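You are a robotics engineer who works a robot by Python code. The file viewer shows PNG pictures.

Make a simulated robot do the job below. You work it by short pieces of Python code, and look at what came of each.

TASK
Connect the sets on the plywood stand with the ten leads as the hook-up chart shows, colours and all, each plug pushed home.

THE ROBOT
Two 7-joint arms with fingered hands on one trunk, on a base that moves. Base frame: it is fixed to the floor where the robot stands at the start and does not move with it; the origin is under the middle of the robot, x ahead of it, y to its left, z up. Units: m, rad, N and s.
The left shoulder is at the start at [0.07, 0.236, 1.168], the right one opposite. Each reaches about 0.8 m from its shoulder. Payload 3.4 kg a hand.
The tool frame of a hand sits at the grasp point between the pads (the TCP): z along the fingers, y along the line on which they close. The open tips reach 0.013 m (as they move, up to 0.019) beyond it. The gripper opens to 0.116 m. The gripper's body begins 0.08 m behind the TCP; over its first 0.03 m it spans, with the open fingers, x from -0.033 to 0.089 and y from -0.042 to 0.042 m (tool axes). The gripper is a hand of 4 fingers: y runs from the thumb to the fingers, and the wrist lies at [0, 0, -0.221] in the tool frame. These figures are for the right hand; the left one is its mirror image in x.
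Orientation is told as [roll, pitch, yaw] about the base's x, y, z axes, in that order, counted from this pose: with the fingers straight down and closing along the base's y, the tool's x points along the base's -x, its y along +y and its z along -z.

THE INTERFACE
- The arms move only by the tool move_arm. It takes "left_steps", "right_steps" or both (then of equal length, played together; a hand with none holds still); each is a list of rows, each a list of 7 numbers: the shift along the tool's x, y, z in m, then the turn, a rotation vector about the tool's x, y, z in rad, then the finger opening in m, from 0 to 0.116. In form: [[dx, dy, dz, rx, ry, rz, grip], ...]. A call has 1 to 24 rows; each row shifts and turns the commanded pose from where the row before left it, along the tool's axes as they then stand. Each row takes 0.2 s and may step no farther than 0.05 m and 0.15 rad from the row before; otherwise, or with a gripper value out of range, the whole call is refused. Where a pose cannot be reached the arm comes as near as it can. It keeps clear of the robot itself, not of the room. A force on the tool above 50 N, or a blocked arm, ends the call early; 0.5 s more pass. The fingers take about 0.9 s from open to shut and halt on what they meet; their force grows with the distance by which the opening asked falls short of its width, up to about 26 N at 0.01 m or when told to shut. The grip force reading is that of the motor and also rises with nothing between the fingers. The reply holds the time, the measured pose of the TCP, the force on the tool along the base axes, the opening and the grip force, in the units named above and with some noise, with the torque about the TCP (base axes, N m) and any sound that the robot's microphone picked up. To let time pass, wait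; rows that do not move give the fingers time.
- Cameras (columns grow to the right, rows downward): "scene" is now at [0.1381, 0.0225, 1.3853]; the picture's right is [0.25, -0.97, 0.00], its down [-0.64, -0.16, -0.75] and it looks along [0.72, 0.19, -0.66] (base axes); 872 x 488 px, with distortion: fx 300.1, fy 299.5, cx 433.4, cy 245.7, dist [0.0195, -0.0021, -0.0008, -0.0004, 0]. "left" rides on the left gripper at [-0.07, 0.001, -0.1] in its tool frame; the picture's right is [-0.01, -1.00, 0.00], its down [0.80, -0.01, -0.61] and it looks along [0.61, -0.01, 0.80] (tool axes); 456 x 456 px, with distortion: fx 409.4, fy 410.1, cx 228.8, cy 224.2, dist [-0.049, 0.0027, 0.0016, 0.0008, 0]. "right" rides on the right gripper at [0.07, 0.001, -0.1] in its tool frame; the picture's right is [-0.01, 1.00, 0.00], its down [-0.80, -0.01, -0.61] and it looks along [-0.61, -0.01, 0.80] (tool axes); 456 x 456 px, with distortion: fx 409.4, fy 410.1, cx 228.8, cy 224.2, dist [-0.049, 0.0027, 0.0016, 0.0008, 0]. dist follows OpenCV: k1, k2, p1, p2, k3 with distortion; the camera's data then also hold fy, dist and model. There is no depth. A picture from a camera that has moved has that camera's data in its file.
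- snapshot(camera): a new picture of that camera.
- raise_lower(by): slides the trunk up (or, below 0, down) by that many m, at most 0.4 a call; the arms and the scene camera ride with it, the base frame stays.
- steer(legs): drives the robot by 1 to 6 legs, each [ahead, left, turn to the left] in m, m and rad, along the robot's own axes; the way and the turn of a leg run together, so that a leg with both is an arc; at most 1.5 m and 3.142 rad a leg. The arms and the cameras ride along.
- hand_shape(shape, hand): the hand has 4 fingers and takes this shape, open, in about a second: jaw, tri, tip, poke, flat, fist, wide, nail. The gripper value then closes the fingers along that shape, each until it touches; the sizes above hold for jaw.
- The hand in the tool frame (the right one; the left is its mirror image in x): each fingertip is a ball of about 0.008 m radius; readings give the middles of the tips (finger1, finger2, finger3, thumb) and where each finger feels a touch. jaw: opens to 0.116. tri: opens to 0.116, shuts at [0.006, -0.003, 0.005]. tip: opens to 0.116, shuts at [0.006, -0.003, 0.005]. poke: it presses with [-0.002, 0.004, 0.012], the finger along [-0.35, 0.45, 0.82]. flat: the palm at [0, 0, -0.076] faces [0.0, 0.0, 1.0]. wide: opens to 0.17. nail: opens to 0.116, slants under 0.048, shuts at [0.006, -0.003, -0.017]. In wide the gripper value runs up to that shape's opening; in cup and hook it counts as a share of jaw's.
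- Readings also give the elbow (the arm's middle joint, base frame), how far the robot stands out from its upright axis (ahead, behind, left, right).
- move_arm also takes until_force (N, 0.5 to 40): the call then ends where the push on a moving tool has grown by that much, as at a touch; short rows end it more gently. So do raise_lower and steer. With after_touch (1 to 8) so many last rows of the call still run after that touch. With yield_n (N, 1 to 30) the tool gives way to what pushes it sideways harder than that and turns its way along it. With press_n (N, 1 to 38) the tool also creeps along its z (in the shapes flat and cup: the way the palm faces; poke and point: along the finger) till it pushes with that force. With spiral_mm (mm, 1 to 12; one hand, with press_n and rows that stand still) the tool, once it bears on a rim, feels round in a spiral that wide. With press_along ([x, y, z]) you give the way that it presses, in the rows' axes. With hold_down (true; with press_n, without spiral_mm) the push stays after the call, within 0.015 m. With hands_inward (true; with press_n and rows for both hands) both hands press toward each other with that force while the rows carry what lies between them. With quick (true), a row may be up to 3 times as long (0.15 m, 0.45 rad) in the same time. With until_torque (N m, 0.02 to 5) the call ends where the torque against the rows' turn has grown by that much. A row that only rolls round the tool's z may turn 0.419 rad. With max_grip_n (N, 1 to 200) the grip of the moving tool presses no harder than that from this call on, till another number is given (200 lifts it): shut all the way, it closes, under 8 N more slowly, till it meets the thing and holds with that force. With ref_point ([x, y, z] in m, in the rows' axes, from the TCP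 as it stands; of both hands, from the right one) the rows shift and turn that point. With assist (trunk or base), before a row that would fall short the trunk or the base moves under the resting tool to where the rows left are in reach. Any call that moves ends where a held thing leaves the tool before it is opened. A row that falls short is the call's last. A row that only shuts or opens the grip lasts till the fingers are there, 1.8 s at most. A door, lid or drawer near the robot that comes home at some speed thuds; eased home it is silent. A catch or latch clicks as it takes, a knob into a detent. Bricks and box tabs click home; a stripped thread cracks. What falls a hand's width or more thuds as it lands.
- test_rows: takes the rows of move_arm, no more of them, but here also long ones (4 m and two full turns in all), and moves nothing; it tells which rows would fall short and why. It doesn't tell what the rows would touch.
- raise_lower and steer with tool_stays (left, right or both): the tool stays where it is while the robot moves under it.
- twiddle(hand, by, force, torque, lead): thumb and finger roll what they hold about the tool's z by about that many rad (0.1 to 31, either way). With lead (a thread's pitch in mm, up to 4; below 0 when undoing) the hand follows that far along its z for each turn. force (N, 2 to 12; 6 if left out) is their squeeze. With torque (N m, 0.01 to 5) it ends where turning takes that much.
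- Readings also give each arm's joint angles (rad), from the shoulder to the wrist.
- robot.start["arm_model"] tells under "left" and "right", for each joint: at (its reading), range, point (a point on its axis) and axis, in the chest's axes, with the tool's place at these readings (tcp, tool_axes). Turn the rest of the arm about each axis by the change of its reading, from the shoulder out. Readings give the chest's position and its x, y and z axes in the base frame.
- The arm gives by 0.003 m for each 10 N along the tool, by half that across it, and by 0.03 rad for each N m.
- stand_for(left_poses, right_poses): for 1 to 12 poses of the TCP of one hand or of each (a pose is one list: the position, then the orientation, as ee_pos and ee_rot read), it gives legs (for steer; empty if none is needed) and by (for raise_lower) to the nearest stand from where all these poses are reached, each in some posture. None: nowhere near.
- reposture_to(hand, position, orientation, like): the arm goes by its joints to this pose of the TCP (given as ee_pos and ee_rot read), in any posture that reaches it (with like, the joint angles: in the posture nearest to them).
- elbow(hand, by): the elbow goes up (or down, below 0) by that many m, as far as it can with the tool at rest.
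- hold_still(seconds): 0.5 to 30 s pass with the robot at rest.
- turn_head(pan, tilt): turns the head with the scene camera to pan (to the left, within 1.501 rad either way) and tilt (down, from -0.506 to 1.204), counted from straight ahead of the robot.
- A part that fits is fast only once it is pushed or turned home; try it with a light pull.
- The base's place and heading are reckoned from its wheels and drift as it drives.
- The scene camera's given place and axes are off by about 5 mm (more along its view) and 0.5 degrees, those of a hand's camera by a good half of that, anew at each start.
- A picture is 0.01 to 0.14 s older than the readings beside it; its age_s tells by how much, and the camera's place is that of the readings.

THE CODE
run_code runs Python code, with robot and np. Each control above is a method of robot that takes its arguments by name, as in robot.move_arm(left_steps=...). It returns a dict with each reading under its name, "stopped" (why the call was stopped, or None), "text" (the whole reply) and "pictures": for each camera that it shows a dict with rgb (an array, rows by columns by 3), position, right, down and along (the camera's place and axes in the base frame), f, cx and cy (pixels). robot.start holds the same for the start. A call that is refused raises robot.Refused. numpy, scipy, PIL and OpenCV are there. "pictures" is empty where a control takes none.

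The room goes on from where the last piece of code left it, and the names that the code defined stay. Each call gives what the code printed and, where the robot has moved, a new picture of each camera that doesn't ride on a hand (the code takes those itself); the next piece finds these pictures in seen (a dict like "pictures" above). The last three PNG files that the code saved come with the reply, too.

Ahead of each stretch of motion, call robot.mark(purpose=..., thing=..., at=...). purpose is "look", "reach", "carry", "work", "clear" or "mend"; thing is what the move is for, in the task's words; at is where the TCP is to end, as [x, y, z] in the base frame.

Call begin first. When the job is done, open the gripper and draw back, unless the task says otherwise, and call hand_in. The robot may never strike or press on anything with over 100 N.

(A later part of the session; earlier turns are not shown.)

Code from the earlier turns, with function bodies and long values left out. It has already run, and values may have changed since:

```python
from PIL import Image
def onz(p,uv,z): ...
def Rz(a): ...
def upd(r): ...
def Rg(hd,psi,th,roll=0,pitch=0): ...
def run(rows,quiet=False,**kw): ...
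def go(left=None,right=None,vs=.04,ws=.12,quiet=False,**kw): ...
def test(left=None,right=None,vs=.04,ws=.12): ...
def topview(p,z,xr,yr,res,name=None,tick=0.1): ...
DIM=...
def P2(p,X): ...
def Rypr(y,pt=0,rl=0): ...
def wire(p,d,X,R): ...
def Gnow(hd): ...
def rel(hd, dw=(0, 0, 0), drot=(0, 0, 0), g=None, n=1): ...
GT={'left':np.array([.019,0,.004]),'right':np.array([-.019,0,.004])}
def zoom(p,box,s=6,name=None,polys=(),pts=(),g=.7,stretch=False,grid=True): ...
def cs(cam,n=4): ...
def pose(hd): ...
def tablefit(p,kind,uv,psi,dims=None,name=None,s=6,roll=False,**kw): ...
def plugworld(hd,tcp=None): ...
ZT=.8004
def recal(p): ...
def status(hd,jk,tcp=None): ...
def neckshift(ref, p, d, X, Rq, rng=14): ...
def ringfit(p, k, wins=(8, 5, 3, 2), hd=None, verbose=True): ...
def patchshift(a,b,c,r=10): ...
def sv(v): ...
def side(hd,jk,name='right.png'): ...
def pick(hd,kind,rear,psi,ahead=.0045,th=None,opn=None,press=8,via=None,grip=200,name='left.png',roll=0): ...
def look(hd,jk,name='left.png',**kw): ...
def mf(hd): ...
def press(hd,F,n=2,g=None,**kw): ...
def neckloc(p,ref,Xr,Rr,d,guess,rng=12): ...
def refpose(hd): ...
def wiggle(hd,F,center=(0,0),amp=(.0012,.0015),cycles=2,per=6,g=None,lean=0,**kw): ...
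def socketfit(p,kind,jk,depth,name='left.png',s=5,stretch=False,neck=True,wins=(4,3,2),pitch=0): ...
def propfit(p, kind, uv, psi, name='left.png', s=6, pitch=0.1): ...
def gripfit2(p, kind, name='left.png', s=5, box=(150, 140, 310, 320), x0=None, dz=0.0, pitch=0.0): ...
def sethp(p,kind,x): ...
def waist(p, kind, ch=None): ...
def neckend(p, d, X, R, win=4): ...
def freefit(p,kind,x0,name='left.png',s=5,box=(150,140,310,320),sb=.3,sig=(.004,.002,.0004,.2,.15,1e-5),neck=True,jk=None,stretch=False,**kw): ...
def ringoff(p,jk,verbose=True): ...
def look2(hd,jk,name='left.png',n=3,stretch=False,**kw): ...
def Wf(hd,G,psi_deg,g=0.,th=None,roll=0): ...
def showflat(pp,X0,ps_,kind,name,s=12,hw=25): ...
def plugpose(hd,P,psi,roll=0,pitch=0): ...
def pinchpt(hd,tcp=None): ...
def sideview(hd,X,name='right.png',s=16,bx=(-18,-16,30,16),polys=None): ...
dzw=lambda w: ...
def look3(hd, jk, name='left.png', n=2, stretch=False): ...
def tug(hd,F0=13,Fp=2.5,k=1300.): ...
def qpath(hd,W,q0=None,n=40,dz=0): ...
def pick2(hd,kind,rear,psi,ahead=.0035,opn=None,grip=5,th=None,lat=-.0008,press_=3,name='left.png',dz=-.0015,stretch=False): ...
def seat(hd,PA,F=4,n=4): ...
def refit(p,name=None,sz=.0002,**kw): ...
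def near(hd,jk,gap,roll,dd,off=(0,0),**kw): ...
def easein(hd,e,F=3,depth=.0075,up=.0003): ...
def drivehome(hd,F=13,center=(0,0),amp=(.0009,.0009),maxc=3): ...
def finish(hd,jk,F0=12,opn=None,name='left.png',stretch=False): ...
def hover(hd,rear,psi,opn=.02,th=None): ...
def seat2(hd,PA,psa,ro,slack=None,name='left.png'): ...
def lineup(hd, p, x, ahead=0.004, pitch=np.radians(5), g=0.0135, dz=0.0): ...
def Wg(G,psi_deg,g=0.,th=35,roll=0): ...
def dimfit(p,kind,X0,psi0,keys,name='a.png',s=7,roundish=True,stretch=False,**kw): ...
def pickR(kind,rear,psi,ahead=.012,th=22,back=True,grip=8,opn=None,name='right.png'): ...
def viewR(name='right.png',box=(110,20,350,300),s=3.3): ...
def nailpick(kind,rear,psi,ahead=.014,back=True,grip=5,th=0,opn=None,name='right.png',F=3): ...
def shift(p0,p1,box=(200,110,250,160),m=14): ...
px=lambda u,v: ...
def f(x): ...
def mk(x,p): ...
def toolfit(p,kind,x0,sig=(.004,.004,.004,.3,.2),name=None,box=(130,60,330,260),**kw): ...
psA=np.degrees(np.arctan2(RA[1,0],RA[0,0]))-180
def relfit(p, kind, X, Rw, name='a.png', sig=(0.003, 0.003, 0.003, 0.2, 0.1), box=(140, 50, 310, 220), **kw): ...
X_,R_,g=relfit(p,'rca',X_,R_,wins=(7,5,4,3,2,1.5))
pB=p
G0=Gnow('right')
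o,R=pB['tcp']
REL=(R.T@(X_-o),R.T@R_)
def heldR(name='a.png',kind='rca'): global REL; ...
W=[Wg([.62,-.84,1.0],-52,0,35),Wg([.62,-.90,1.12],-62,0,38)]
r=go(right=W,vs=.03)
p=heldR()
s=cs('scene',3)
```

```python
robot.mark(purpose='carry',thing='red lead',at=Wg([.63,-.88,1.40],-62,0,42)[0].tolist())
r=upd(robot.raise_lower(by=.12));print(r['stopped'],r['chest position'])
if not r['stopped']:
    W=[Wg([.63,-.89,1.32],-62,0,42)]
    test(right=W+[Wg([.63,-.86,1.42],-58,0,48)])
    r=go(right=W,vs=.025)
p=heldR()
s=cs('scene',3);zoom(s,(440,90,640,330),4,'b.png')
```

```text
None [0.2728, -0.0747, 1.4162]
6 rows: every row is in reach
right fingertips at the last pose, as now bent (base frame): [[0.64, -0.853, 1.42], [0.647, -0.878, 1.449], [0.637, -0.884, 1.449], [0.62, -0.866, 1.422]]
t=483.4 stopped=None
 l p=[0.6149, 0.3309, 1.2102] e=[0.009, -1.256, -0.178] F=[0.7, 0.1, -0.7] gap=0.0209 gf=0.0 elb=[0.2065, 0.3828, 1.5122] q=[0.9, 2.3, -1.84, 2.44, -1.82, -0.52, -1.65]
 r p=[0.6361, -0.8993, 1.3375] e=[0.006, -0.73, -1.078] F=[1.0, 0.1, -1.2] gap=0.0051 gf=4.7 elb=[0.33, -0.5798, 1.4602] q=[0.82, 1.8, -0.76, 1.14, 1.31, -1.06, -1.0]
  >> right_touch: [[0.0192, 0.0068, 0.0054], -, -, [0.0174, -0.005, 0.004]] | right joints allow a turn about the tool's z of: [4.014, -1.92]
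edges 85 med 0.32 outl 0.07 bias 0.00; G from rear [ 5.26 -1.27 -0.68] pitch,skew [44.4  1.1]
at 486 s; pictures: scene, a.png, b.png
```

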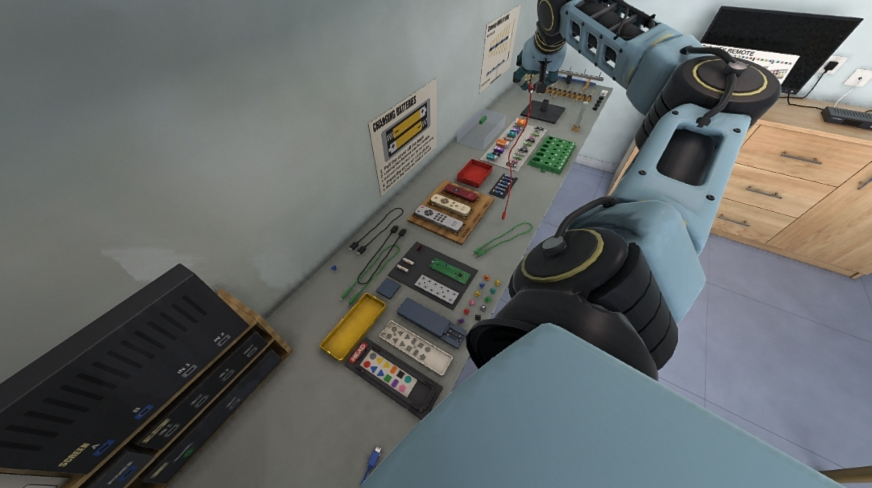

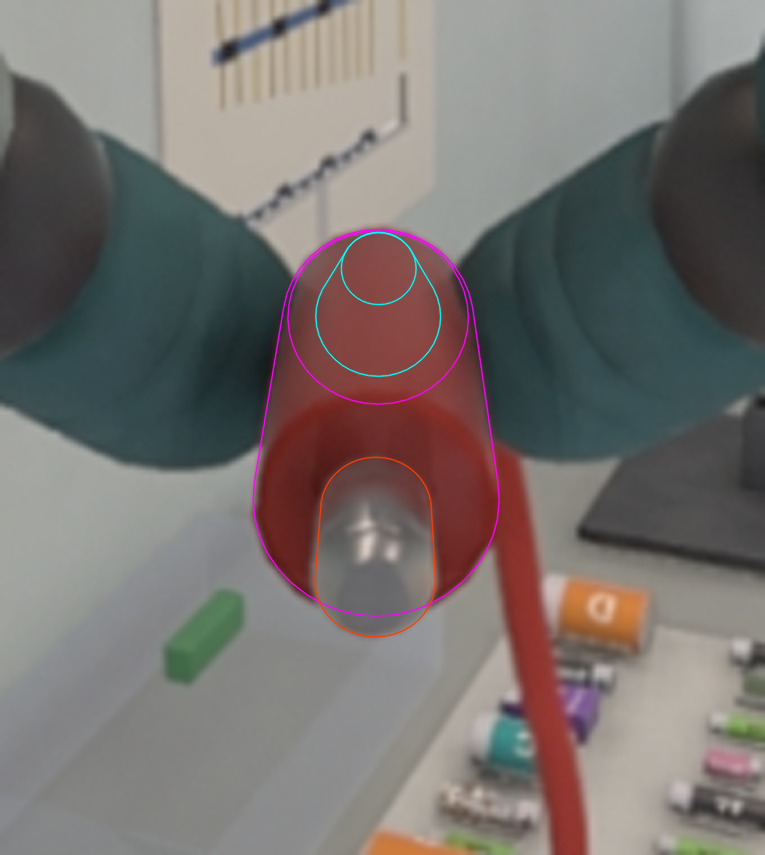

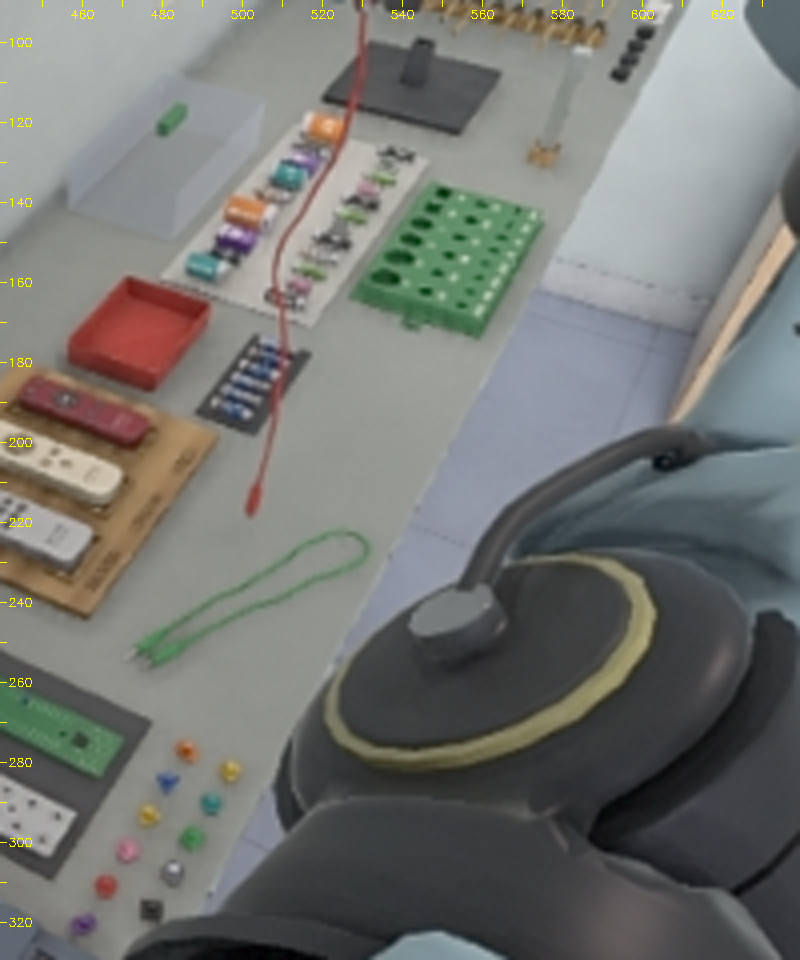

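```python
W=[Wg([.64,-.80,1.41],-52,0,45),Wg([.66,-.55,1.43],-20,0,45),Wg([.68,-.25,1.42],20,0,42),Wg([.69,0.0,1.37],60,0,40)]
r=test(right=W+[Wg([.64,.10,1.24],85,0,40),Wg([.56,.20,1.08],110,0,42)],vs=.035)
if 'every row' in r['text']:
    robot.mark(purpose='carry',thing='red lead',at=W[-1][0].tolist())
    r=go(right=W,vs=.035,ws=.11)
    r=upd(robot.turn_head(pan=.3,tilt=.95))
    p=heldR()
    s=cs('scene',3);topview(s,ZT,(.38,.92),(-.3,.56),.001,'b.png')
```

```text
40 rows: every row is in reach
right fingertips at the last pose, as now bent (base frame): [[0.55, 0.195, 1.072], [0.547, 0.223, 1.098], [0.559, 0.227, 1.098], [0.573, 0.203, 1.074]]
t=497.2 stopped=None
 l p=[0.6152, 0.3335, 1.2091] e=[0.002, -1.255, -0.173] F=[-0.5, 1.0, 0.6] gap=0.0209 gf=0.1 elb=[0.2067, 0.3824, 1.5126] q=[0.89, 2.31, -1.83, 2.44, -1.82, -0.52, -1.64]
 r p=[0.6969, 0.0117, 1.3828] e=[-0.008, -0.692, 1.046] F=[0.3, -0.2, -0.6] gap=0.0042 gf=5.3 elb=[0.6085, -0.3861, 1.4123] q=[1.52, 0.37, -1.07, 1.97, 1.35, -1.44, -1.05]
  >> right_touch: [[0.0189, 0.0071, 0.0052], -, -, [0.0173, -0.0047, 0.0041]] | right joints allow a turn about the tool's z of: [4.363, -1.92]
edges 62 med 0.44 outl 0.10 bias -0.01; G from rear [ 5.97 -1.59 -1.62] pitch,skew [44.   0.9]
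at 502 s; pictures: scene, a.png, b.png
```

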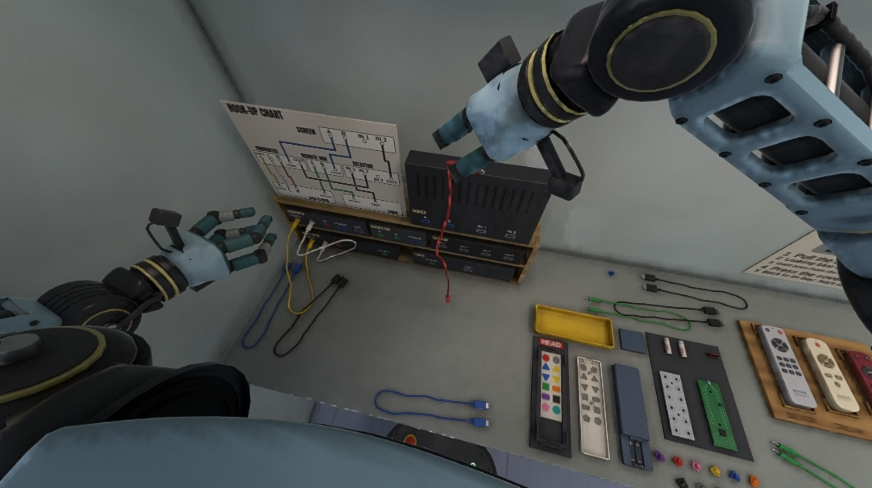

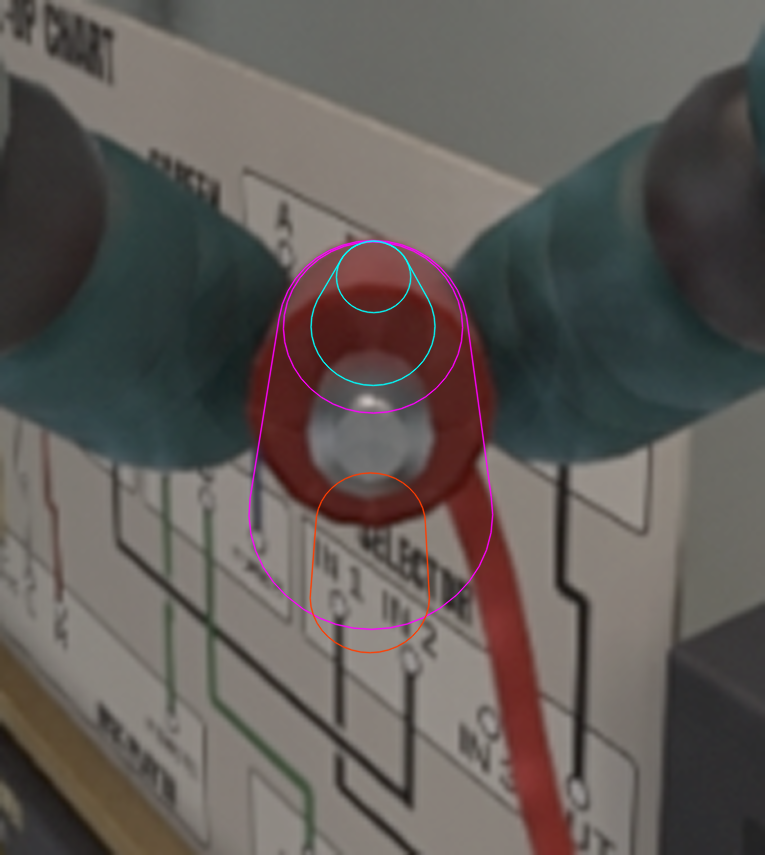

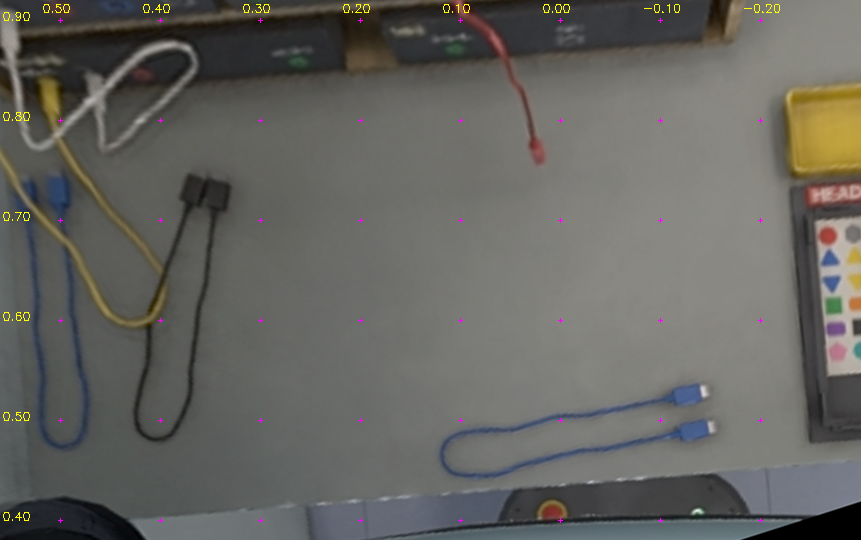

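```python
W=[Wg([.70,.05,1.30],70,0,40),Wg([.64,.13,1.21],90,0,40),Wg([.565,.215,1.09],110,0,40)]
robot.mark(purpose='carry',thing='red lead',at=Wg([.59,.10,ZT+.016],110,0,42)[0].tolist())
r=go(right=W,vs=.03,ws=.1,quiet=True)
if not r['stopped']:
    r=upd(robot.raise_lower(by=-.195));print(r['stopped'],r['chest position'],Gnow('right'))
s=cs('scene',3);topview(s,ZT,(.38,.92),(-.3,.56),.001,'b.png');p=viewR('a.png',(60,0,400,300),2.5)
```

```text
None [0.2752, -0.0714, 1.2209] [0.5647 0.2135 0.895 ]
at 508 s; pictures: scene, b.png, a.png
```

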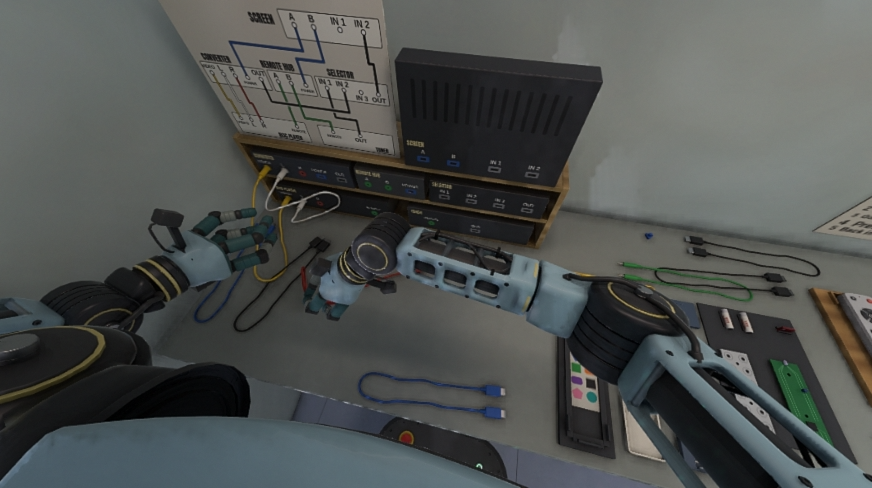

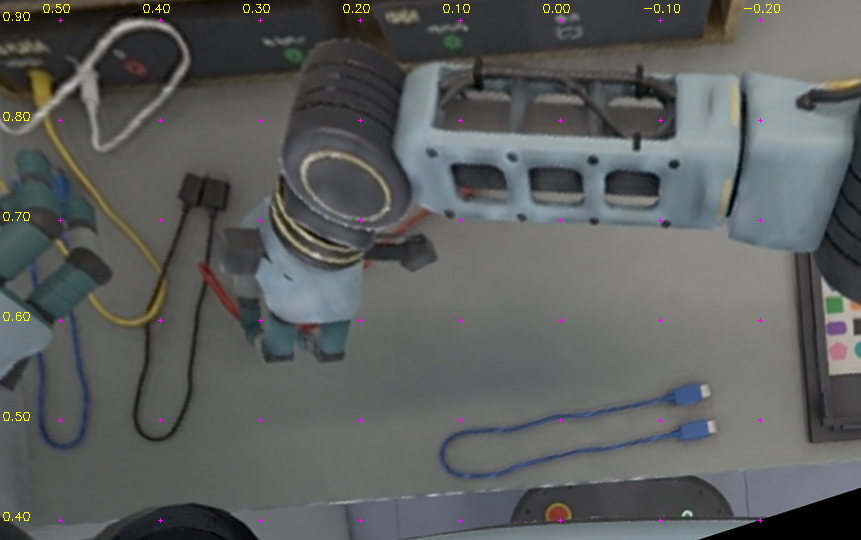

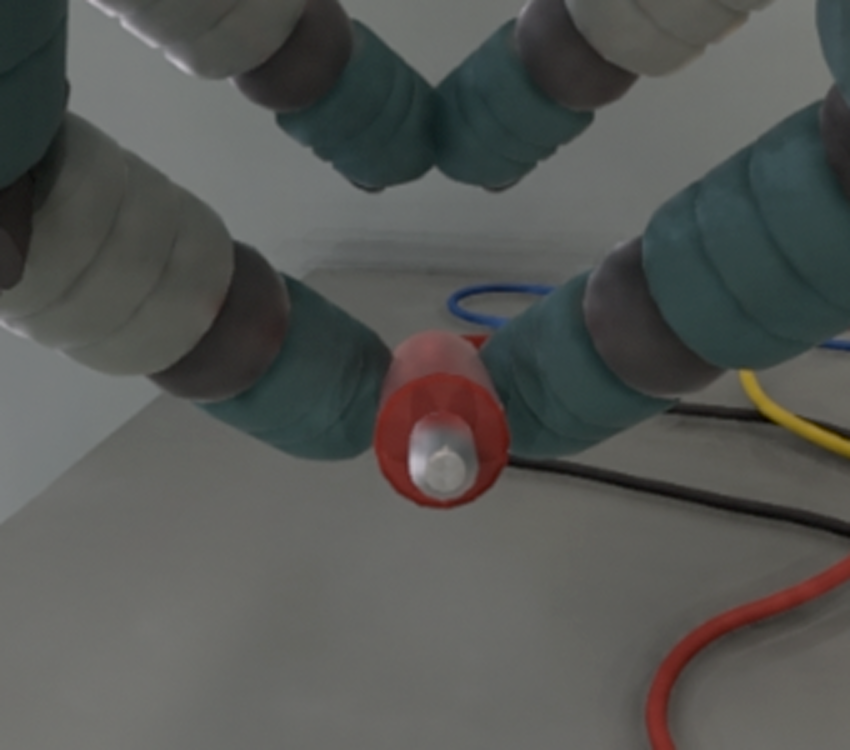

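```python
r=go(right=[Wg([.572,.165,.855],112,0,42),Wg([.585,.115,ZT+.024],112,0,42),Wg([.587,.11,ZT+.0145],112,0,42)],vs=.014,ws=.08,until_force=5)
robot.mark(purpose='clear',thing='red lead',at=[.789,-.262,.921])
r=run({'right':[[0,0,0,0,0,0,.024]]},quiet=True);print(r.get('heard'))
p=viewR('a.png',(60,0,400,300),2.5)
```

```text
t=513.9 stopped=None
 l p=[0.615, 0.3332, 1.0145] e=[0.0, -1.255, -0.173] F=[-0.7, 0.3, -0.2] gap=0.0209 gf=0.0 elb=[0.209, 0.3837, 1.3153] q=[0.89, 2.3, -1.84, 2.44, -1.82, -0.52, -1.64]
 r p=[0.5803, 0.1186, 0.8302] e=[-0.003, -0.732, 1.963] F=[-0.7, -0.6, -0.8] gap=0.0044 gf=4.7 elb=[0.5606, -0.31, 1.0514] q=[0.91, 0.11, -1.57, 1.46, 1.41, -0.85, -2.35]
  >> right_touch: [[0.0201, 0.0074, 0.0055], -, -, [0.0192, -0.0044, 0.0043]] | right joints allow a turn about the tool's z of: [5.585, -0.524]
None
at 515 s; pictures: scene, a.png
```

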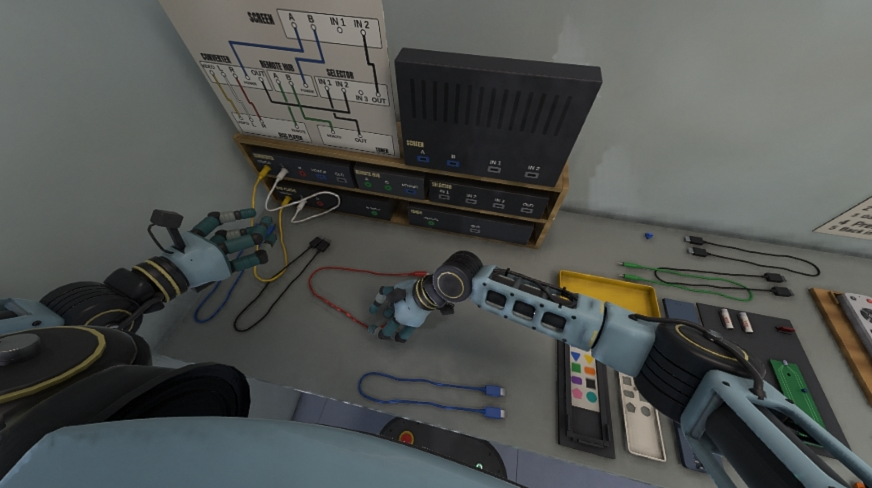

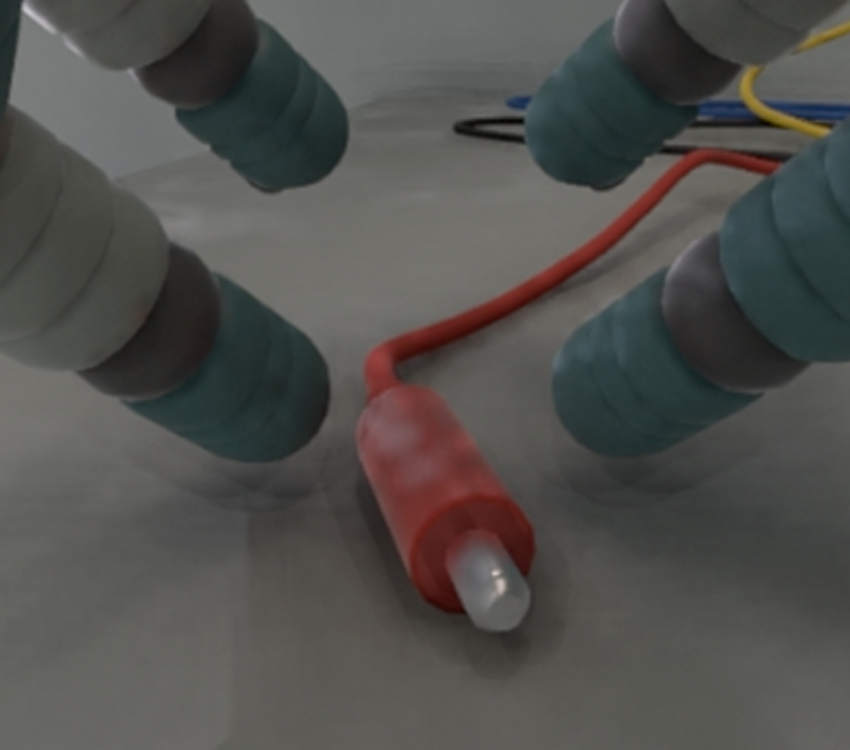

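```python
XA,pa=tablefit(p,'rca',(238,128),np.radians(-58),name='b.png',usepin=True,wins=(8,6,4,3,2,1.5))
Rs=Rg('right',np.radians(95),np.radians(30));SIDE=(np.array([.789,-.262,.921]),Rs,.02)
o,R=pose('right');ol,Rl=pose('left');Wh=hover('left',XA,pa)
WR=[(o+[.005,-.015,.05],R,.024),(o+[.09,-.17,.11],Rg('right',np.radians(103),np.radians(36)),.02),SIDE]
WL=[(ol+[-.005,-.01,-.005],Rl,.02),Wf('left',[.58,.22,.92],-35,.02),Wh]
r=test(left=WL,right=WR)
if 'every row' in r['text'] or 'fall short' not in r['text']:
    robot.mark(purpose='reach',thing='red lead',at=Wh[0].tolist())
    r=go(left=WL,right=WR,vs=.035)
    p=cs('left',4);c=P2(p,XA)[0];X1,p1=tablefit(p,'rca',c,pa,name='left.png',wins=(10,7,5,3,2,1.5))
```

```text
edges 164 med 0.26 outl 0.04 bias -0.44; rca rear [0.5805 0.1128 0.8065] psi -53.7
14 rows: every row is in reach
left fingertips at the last pose, as now bent (base frame): [[0.597, 0.122, 0.866], [0.59, 0.132, 0.83], [0.56, 0.11, 0.83], [0.568, 0.101, 0.866]]
right fingertips at the last pose, as now bent (base frame): [[0.768, -0.278, 0.906], [0.765, -0.246, 0.925], [0.805, -0.243, 0.926], [0.808, -0.275, 0.906]]
t=519.9 stopped=None
 l p=[0.5786, 0.1194, 0.8507] e=[0.01, -1.256, -0.946] F=[0.6, -0.5, 0.8] gap=0.0209 gf=0.0 elb=[0.3653, 0.4335, 1.1726] q=[0.73, 1.48, -1.96, 2.08, -2.24, -0.62, -1.78]
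 r p=[0.785, -0.264, 0.9194] e=[-0.003, -0.528, 1.653] F=[-0.5, 0.2, 0.1] gap=0.0206 gf=0.0 elb=[0.5185, -0.5103, 1.1443] q=[1.14, 0.91, -1.3, 1.48, 1.81, -1.26, -2.78]
  >> left joints allow a turn about the tool's z of: [1.222, -4.887] | right joints allow a turn about the tool's z of: [5.934, -0.175]
edges 130 med 0.27 outl 0.01 bias -0.82; rca rear [0.5799 0.1107 0.8065] psi -54.0
at 520 s; pictures: scene, b.png, left.png
```

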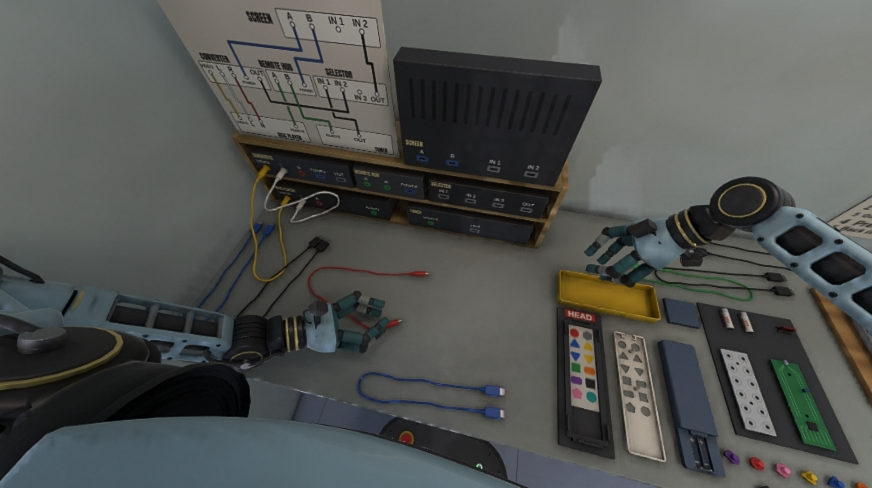

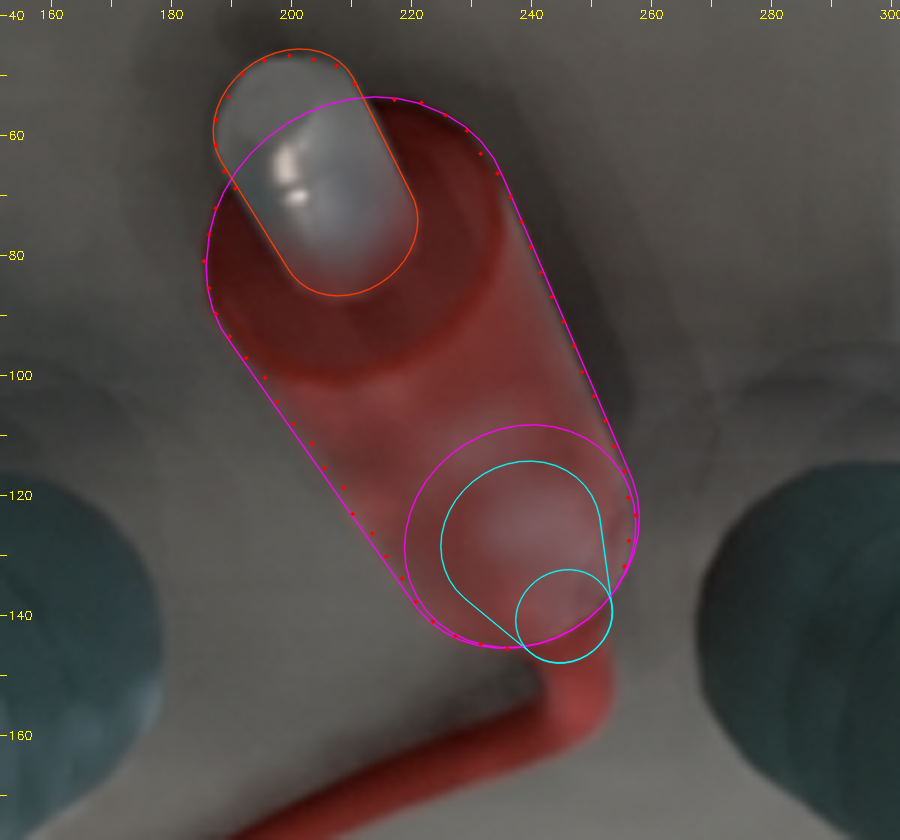

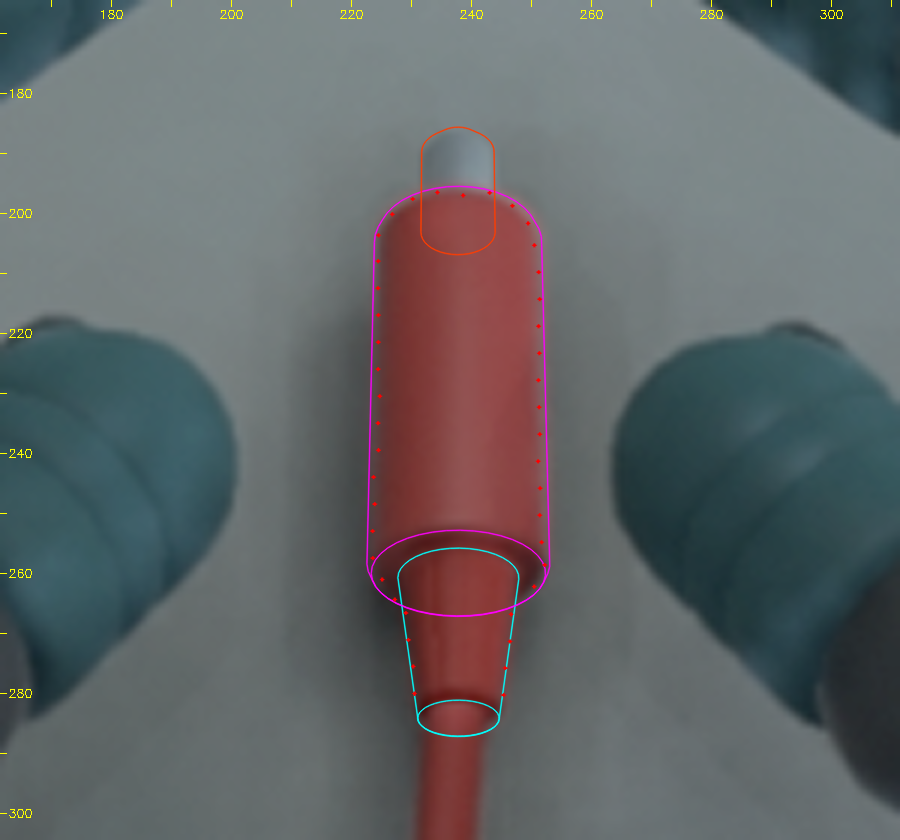

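```python
THING='red lead'
s=cs('scene',8)
c=P2(s,[.712,.341,ZT+.005])[0];zoom(s,(c[0]-30,c[1]-30,c[0]+30,c[1]+20),14,'a.png',wire(s,DIM['hdmi'],np.array([.710,.341,ZT+.0052]),Rz(np.radians(-8)))+wire(s,DIM['hdmi'],np.array([.717,.366,ZT+.0052]),Rz(np.radians(-16))),stretch=True)
p,x=pick2('left','rca',X1,p1)
```

```text
off [1.2 0.7 0. ] G [0.5829 0.1079 0.8066] [-0.2, 0.6, 5.0] [None, [0.0213, 0.0071, 0.0066], [0.0199, -0.008, 0.0054], None] [[-0.0191, 0.0041, 0.0039], [0.0184, 0.0112, 0.0052], [0.0198, -0.013, 0.004], [-0.0189, -0.0073, 0.0042]] 523.3
waist 28.5
neck -2.375 -0.179; edges 112 med 0.34 outl 0.08 bias -0.11; left rca ahead,left,dz mm [ 3.8   0.22 -1.98] ypr [ 0.4  1.4 -0. ]
Traceback (most recent call last):
  File "code200", line 4, in <module>
    p,x=pick2('left','rca',X1,p1)
    ^^^
ValueError: too many values to unpack (expected 2)
at 523 s; pictures: scene, a.png, left.png
```

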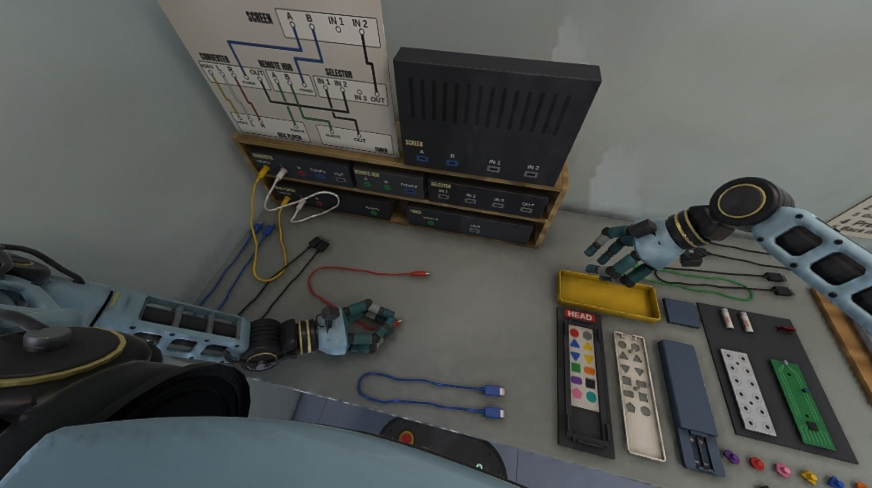

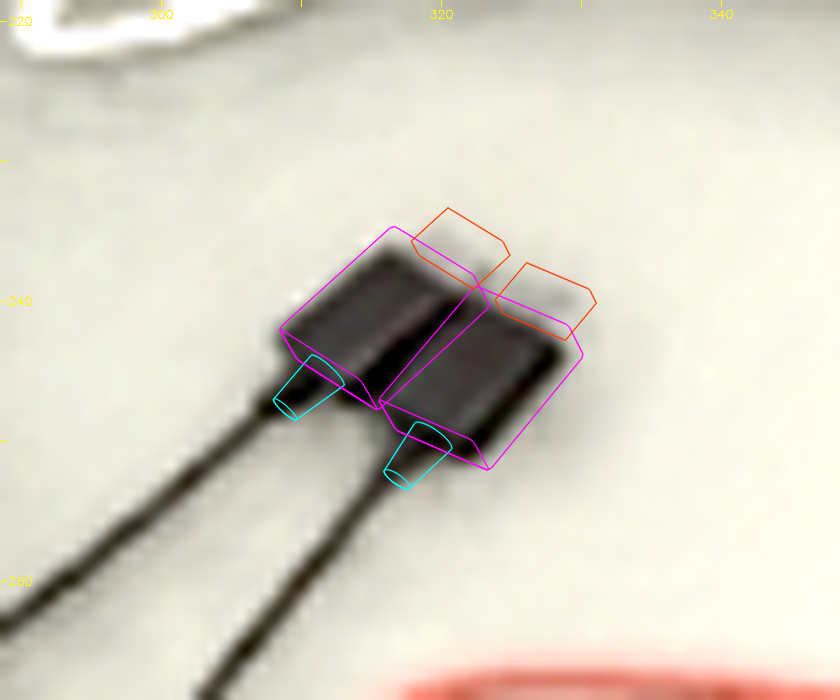

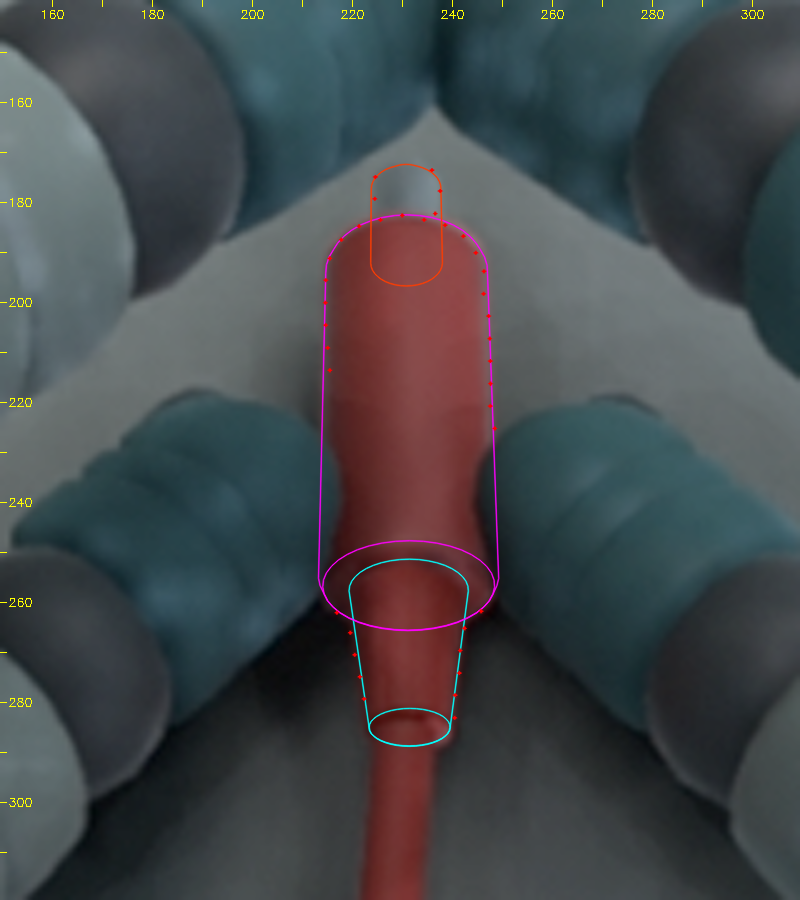

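```python
hd='left'
AN=np.array([.710,.341,0]);psa=np.radians(-8);ro=np.radians(11)
def setPA(AN,psa,kind='rca',along=.008,inside=.003):
    P=AN*[1,1,0]+Rz(psa)@[along,-.00975+inside,0];P[2]=ZT+.0103+DIM[kind]['R'];return P
PA=setPA(AN,psa)
P0=pinchpt(hd);T1,R1=plugpose(hd,PA+[0,0,.008],psa,ro)
W=[(pose(hd)[0]+[0,0,.015],pose(hd)[1],0.),plugpose(hd,(P0+PA)/2*[1,1,0]+[0,0,.85],np.radians(-30),ro/2)+(0.,),plugpose(hd,PA+[-.008,-.012,.022],psa,ro)+(0.,),(T1,R1,0.)]
robot.mark(purpose='carry',thing=THING,at=T1.tolist())
r=go(left=W,vs=.025,ws=.1)
p=cs(hd,4);print(waist(p,'rca'));x=refit(p,sz=.001)
def anvilwire(p,AN,psa):
    return [(P2(p,AN*[1,1,0]+[0,0,ZT+.0103]+np.array([[0,-.00975,0],[.028,-.00975,0],[.028,.00975,0],[0,.00975,0]])@Rz(psa).T),(0,255,0))]
zoom(p,(130,140,330,340),4.5,'left.png',wire(p,DIM['rca'],*plugworld(hd,p['tcp'])[:2])+anvilwire(p,AN,psa),stretch=True)
```

```text
t=526.3 stopped=None
 l p=[0.716, 0.3316, 0.8432] e=[0.584, -1.225, -0.707] F=[0.3, 0.9, -1.0] gap=0.0023 gf=5.3 elb=[0.3739, 0.4325, 1.1685] q=[0.68, 1.46, -1.78, 1.83, -1.34, -0.85, -2.2]
 r p=[0.7853, -0.2638, 0.9194] e=[-0.003, -0.526, 1.653] F=[0.4, 0.1, 0.6] gap=0.0206 gf=0.1 elb=[0.5185, -0.5103, 1.1443] q=[1.14, 0.91, -1.3, 1.48, 1.81, -1.26, -2.78]
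  >> left_touch: [-, [0.0202, 0.0063, 0.0045], [0.0192, -0.006, 0.0053], -] | left joints allow a turn about the tool's z of: [0.698, -5.061]
(np.float64(25.995997111002595), np.float64(231.73955535888672))
neck -0.875 -0.235; edges 93 med 0.40 outl 0.09 bias -0.19; left rca ahead,left,dz mm [ 3.84  0.46 -2.31] ypr [0.7 3.2 0. ]
at 526 s; pictures: scene, left.png
```

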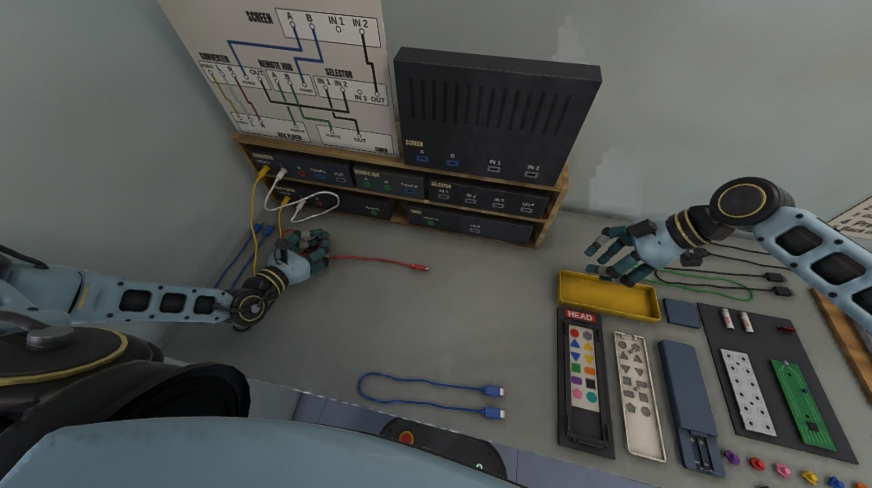

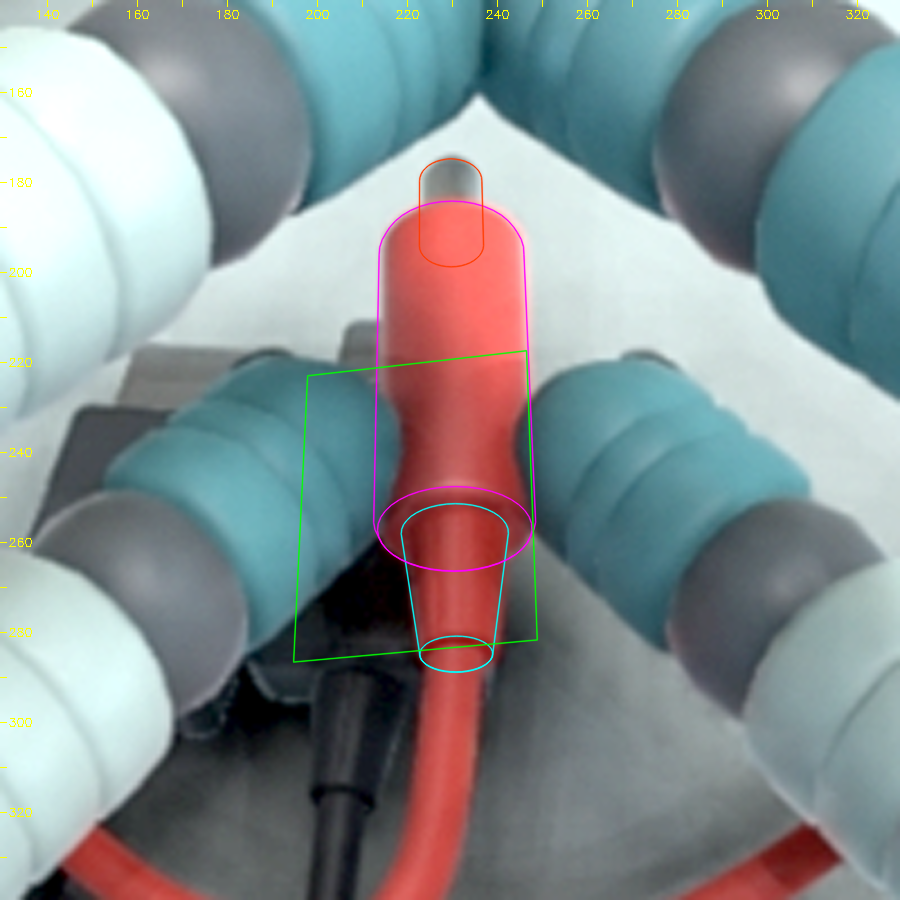

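```python
n0=onz(p,(208.5,289),ZT+.0088);n1=onz(p,(205.5,314.5),ZT+.0078);print(n0,n1,np.degrees(np.arctan2(*(n0-n1)[1::-1])))
tl=onz(p,(206.5,211),ZT+.0075);print('shell left corner',tl,np.degrees(np.arctan2(*(tl-n0)[1::-1])),np.linalg.norm((tl-n0)[:2]))
psa=np.arctan2(*(tl-n0)[1::-1])-np.arcsin(.007/np.linalg.norm((tl-n0)[:2]));AN=n0.copy();print(np.degrees(psa))
zoom(p,(130,140,330,340),4.5,'left.png',wire(p,DIM['hdmi'],AN*[1,1,0]+[0,0,ZT+.0052],Rz(psa))+anvilwire(p,AN,psa),stretch=True)
print(setPA(AN,psa),pinchpt(hd))
```

```text
[0.7101 0.3461 0.8092] [0.7011 0.3484 0.8082] -14.641547324464145
shell left corner [0.7464 0.3431 0.8079] -4.758977647165081 0.03645197768888812
-15.830457049996191
[0.7159 0.3374 0.8168] [0.7169 0.3348 0.8212]
at 526 s; pictures: left.png
```

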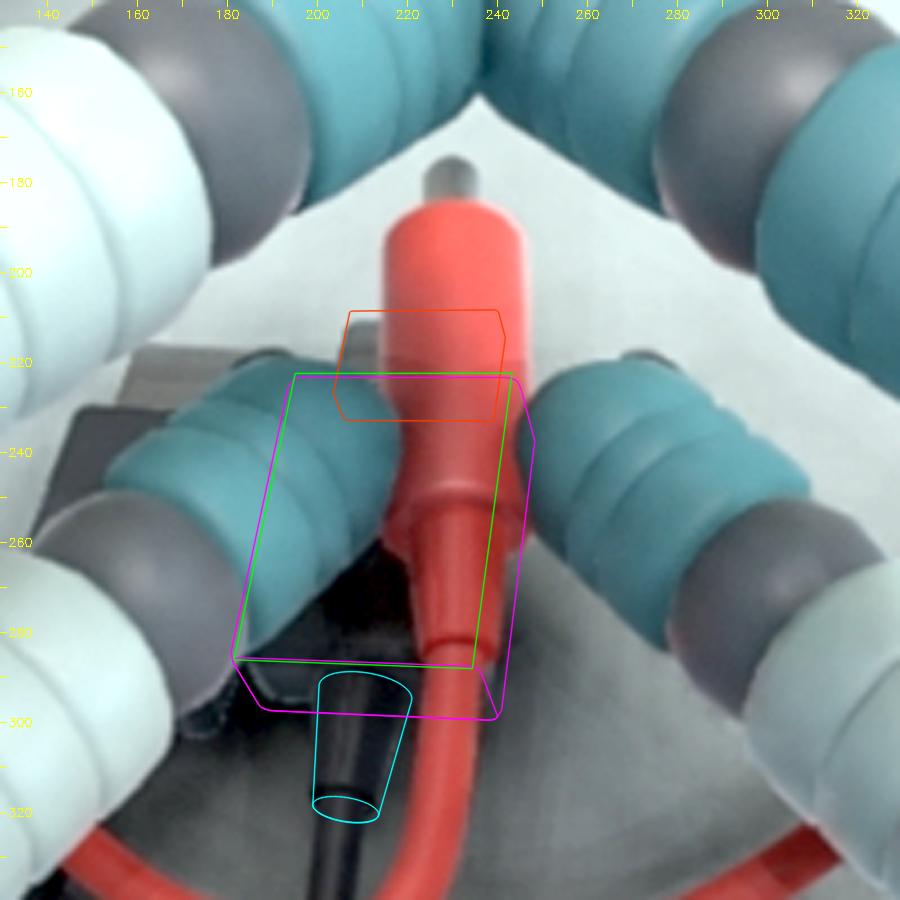

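```python
PA=setPA(AN,psa);PA[2]-=.0005
robot.mark(purpose='work',thing=THING,at=plugpose(hd,PA,psa,ro)[0].tolist())
p,x=seat2(hd,PA,psa,ro);print(waist(p,'rca'))
```

```text
left [ 0.5  1.7 -2.6] [0.3, 0.3, -0.2] G [0.7147 0.3359 0.8162] [-0.5, 1.0, 0.3] [None, [0.0193, 0.0059, 0.0045], [0.0191, -0.0053, 0.0051], None] 529.2
neck -1.75 -0.187; edges 133 med 0.32 outl 0.11 bias -0.01; left rca ahead,left,dz mm [ 3.78  0.57 -2.07] ypr [-0.9  0.6  0. ]
(np.float64(34.5293273925781), np.float64(231.887461344401))
at 529 s; pictures: scene, left.png
```

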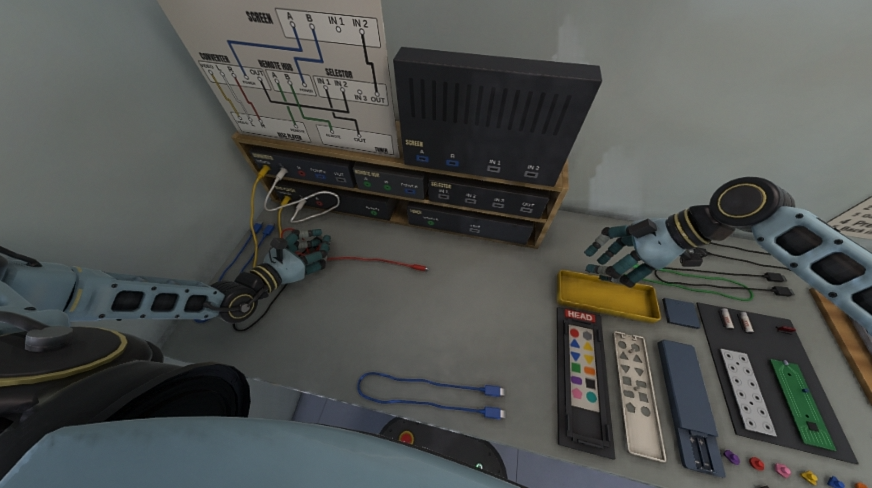

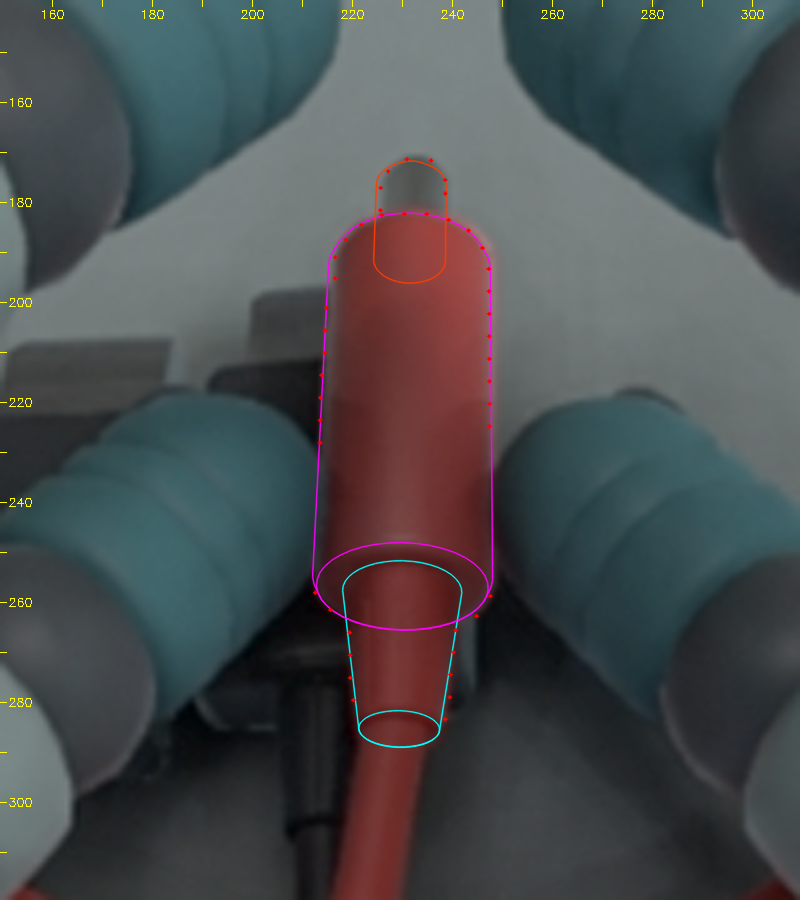

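```python
r=lineup(hd,p,x,g=.012);print(Gnow(hd),r['left_wrist_force'],r.get('left_touch'))
p=cs(hd,4);x=freefit(p,'rca',[.004,0,0,0,np.radians(5)],sig=(.003,.002,.003,.1,.15),sb=.05,usepin=True)
```

```text
[0.7134 0.337  0.8151] [0.3, -0.3, 1.3] [None, [0.0248, 0.0125, 0.006], None, None]
neck 2.125 -0.215; edges 106 med 0.26 outl 0.12 bias 0.01; left rca ahead,left,dz mm [ 5.48 -0.08  0.98] ypr [-2.4  5.2  0. ]
at 531 s; pictures: scene, left.png
```

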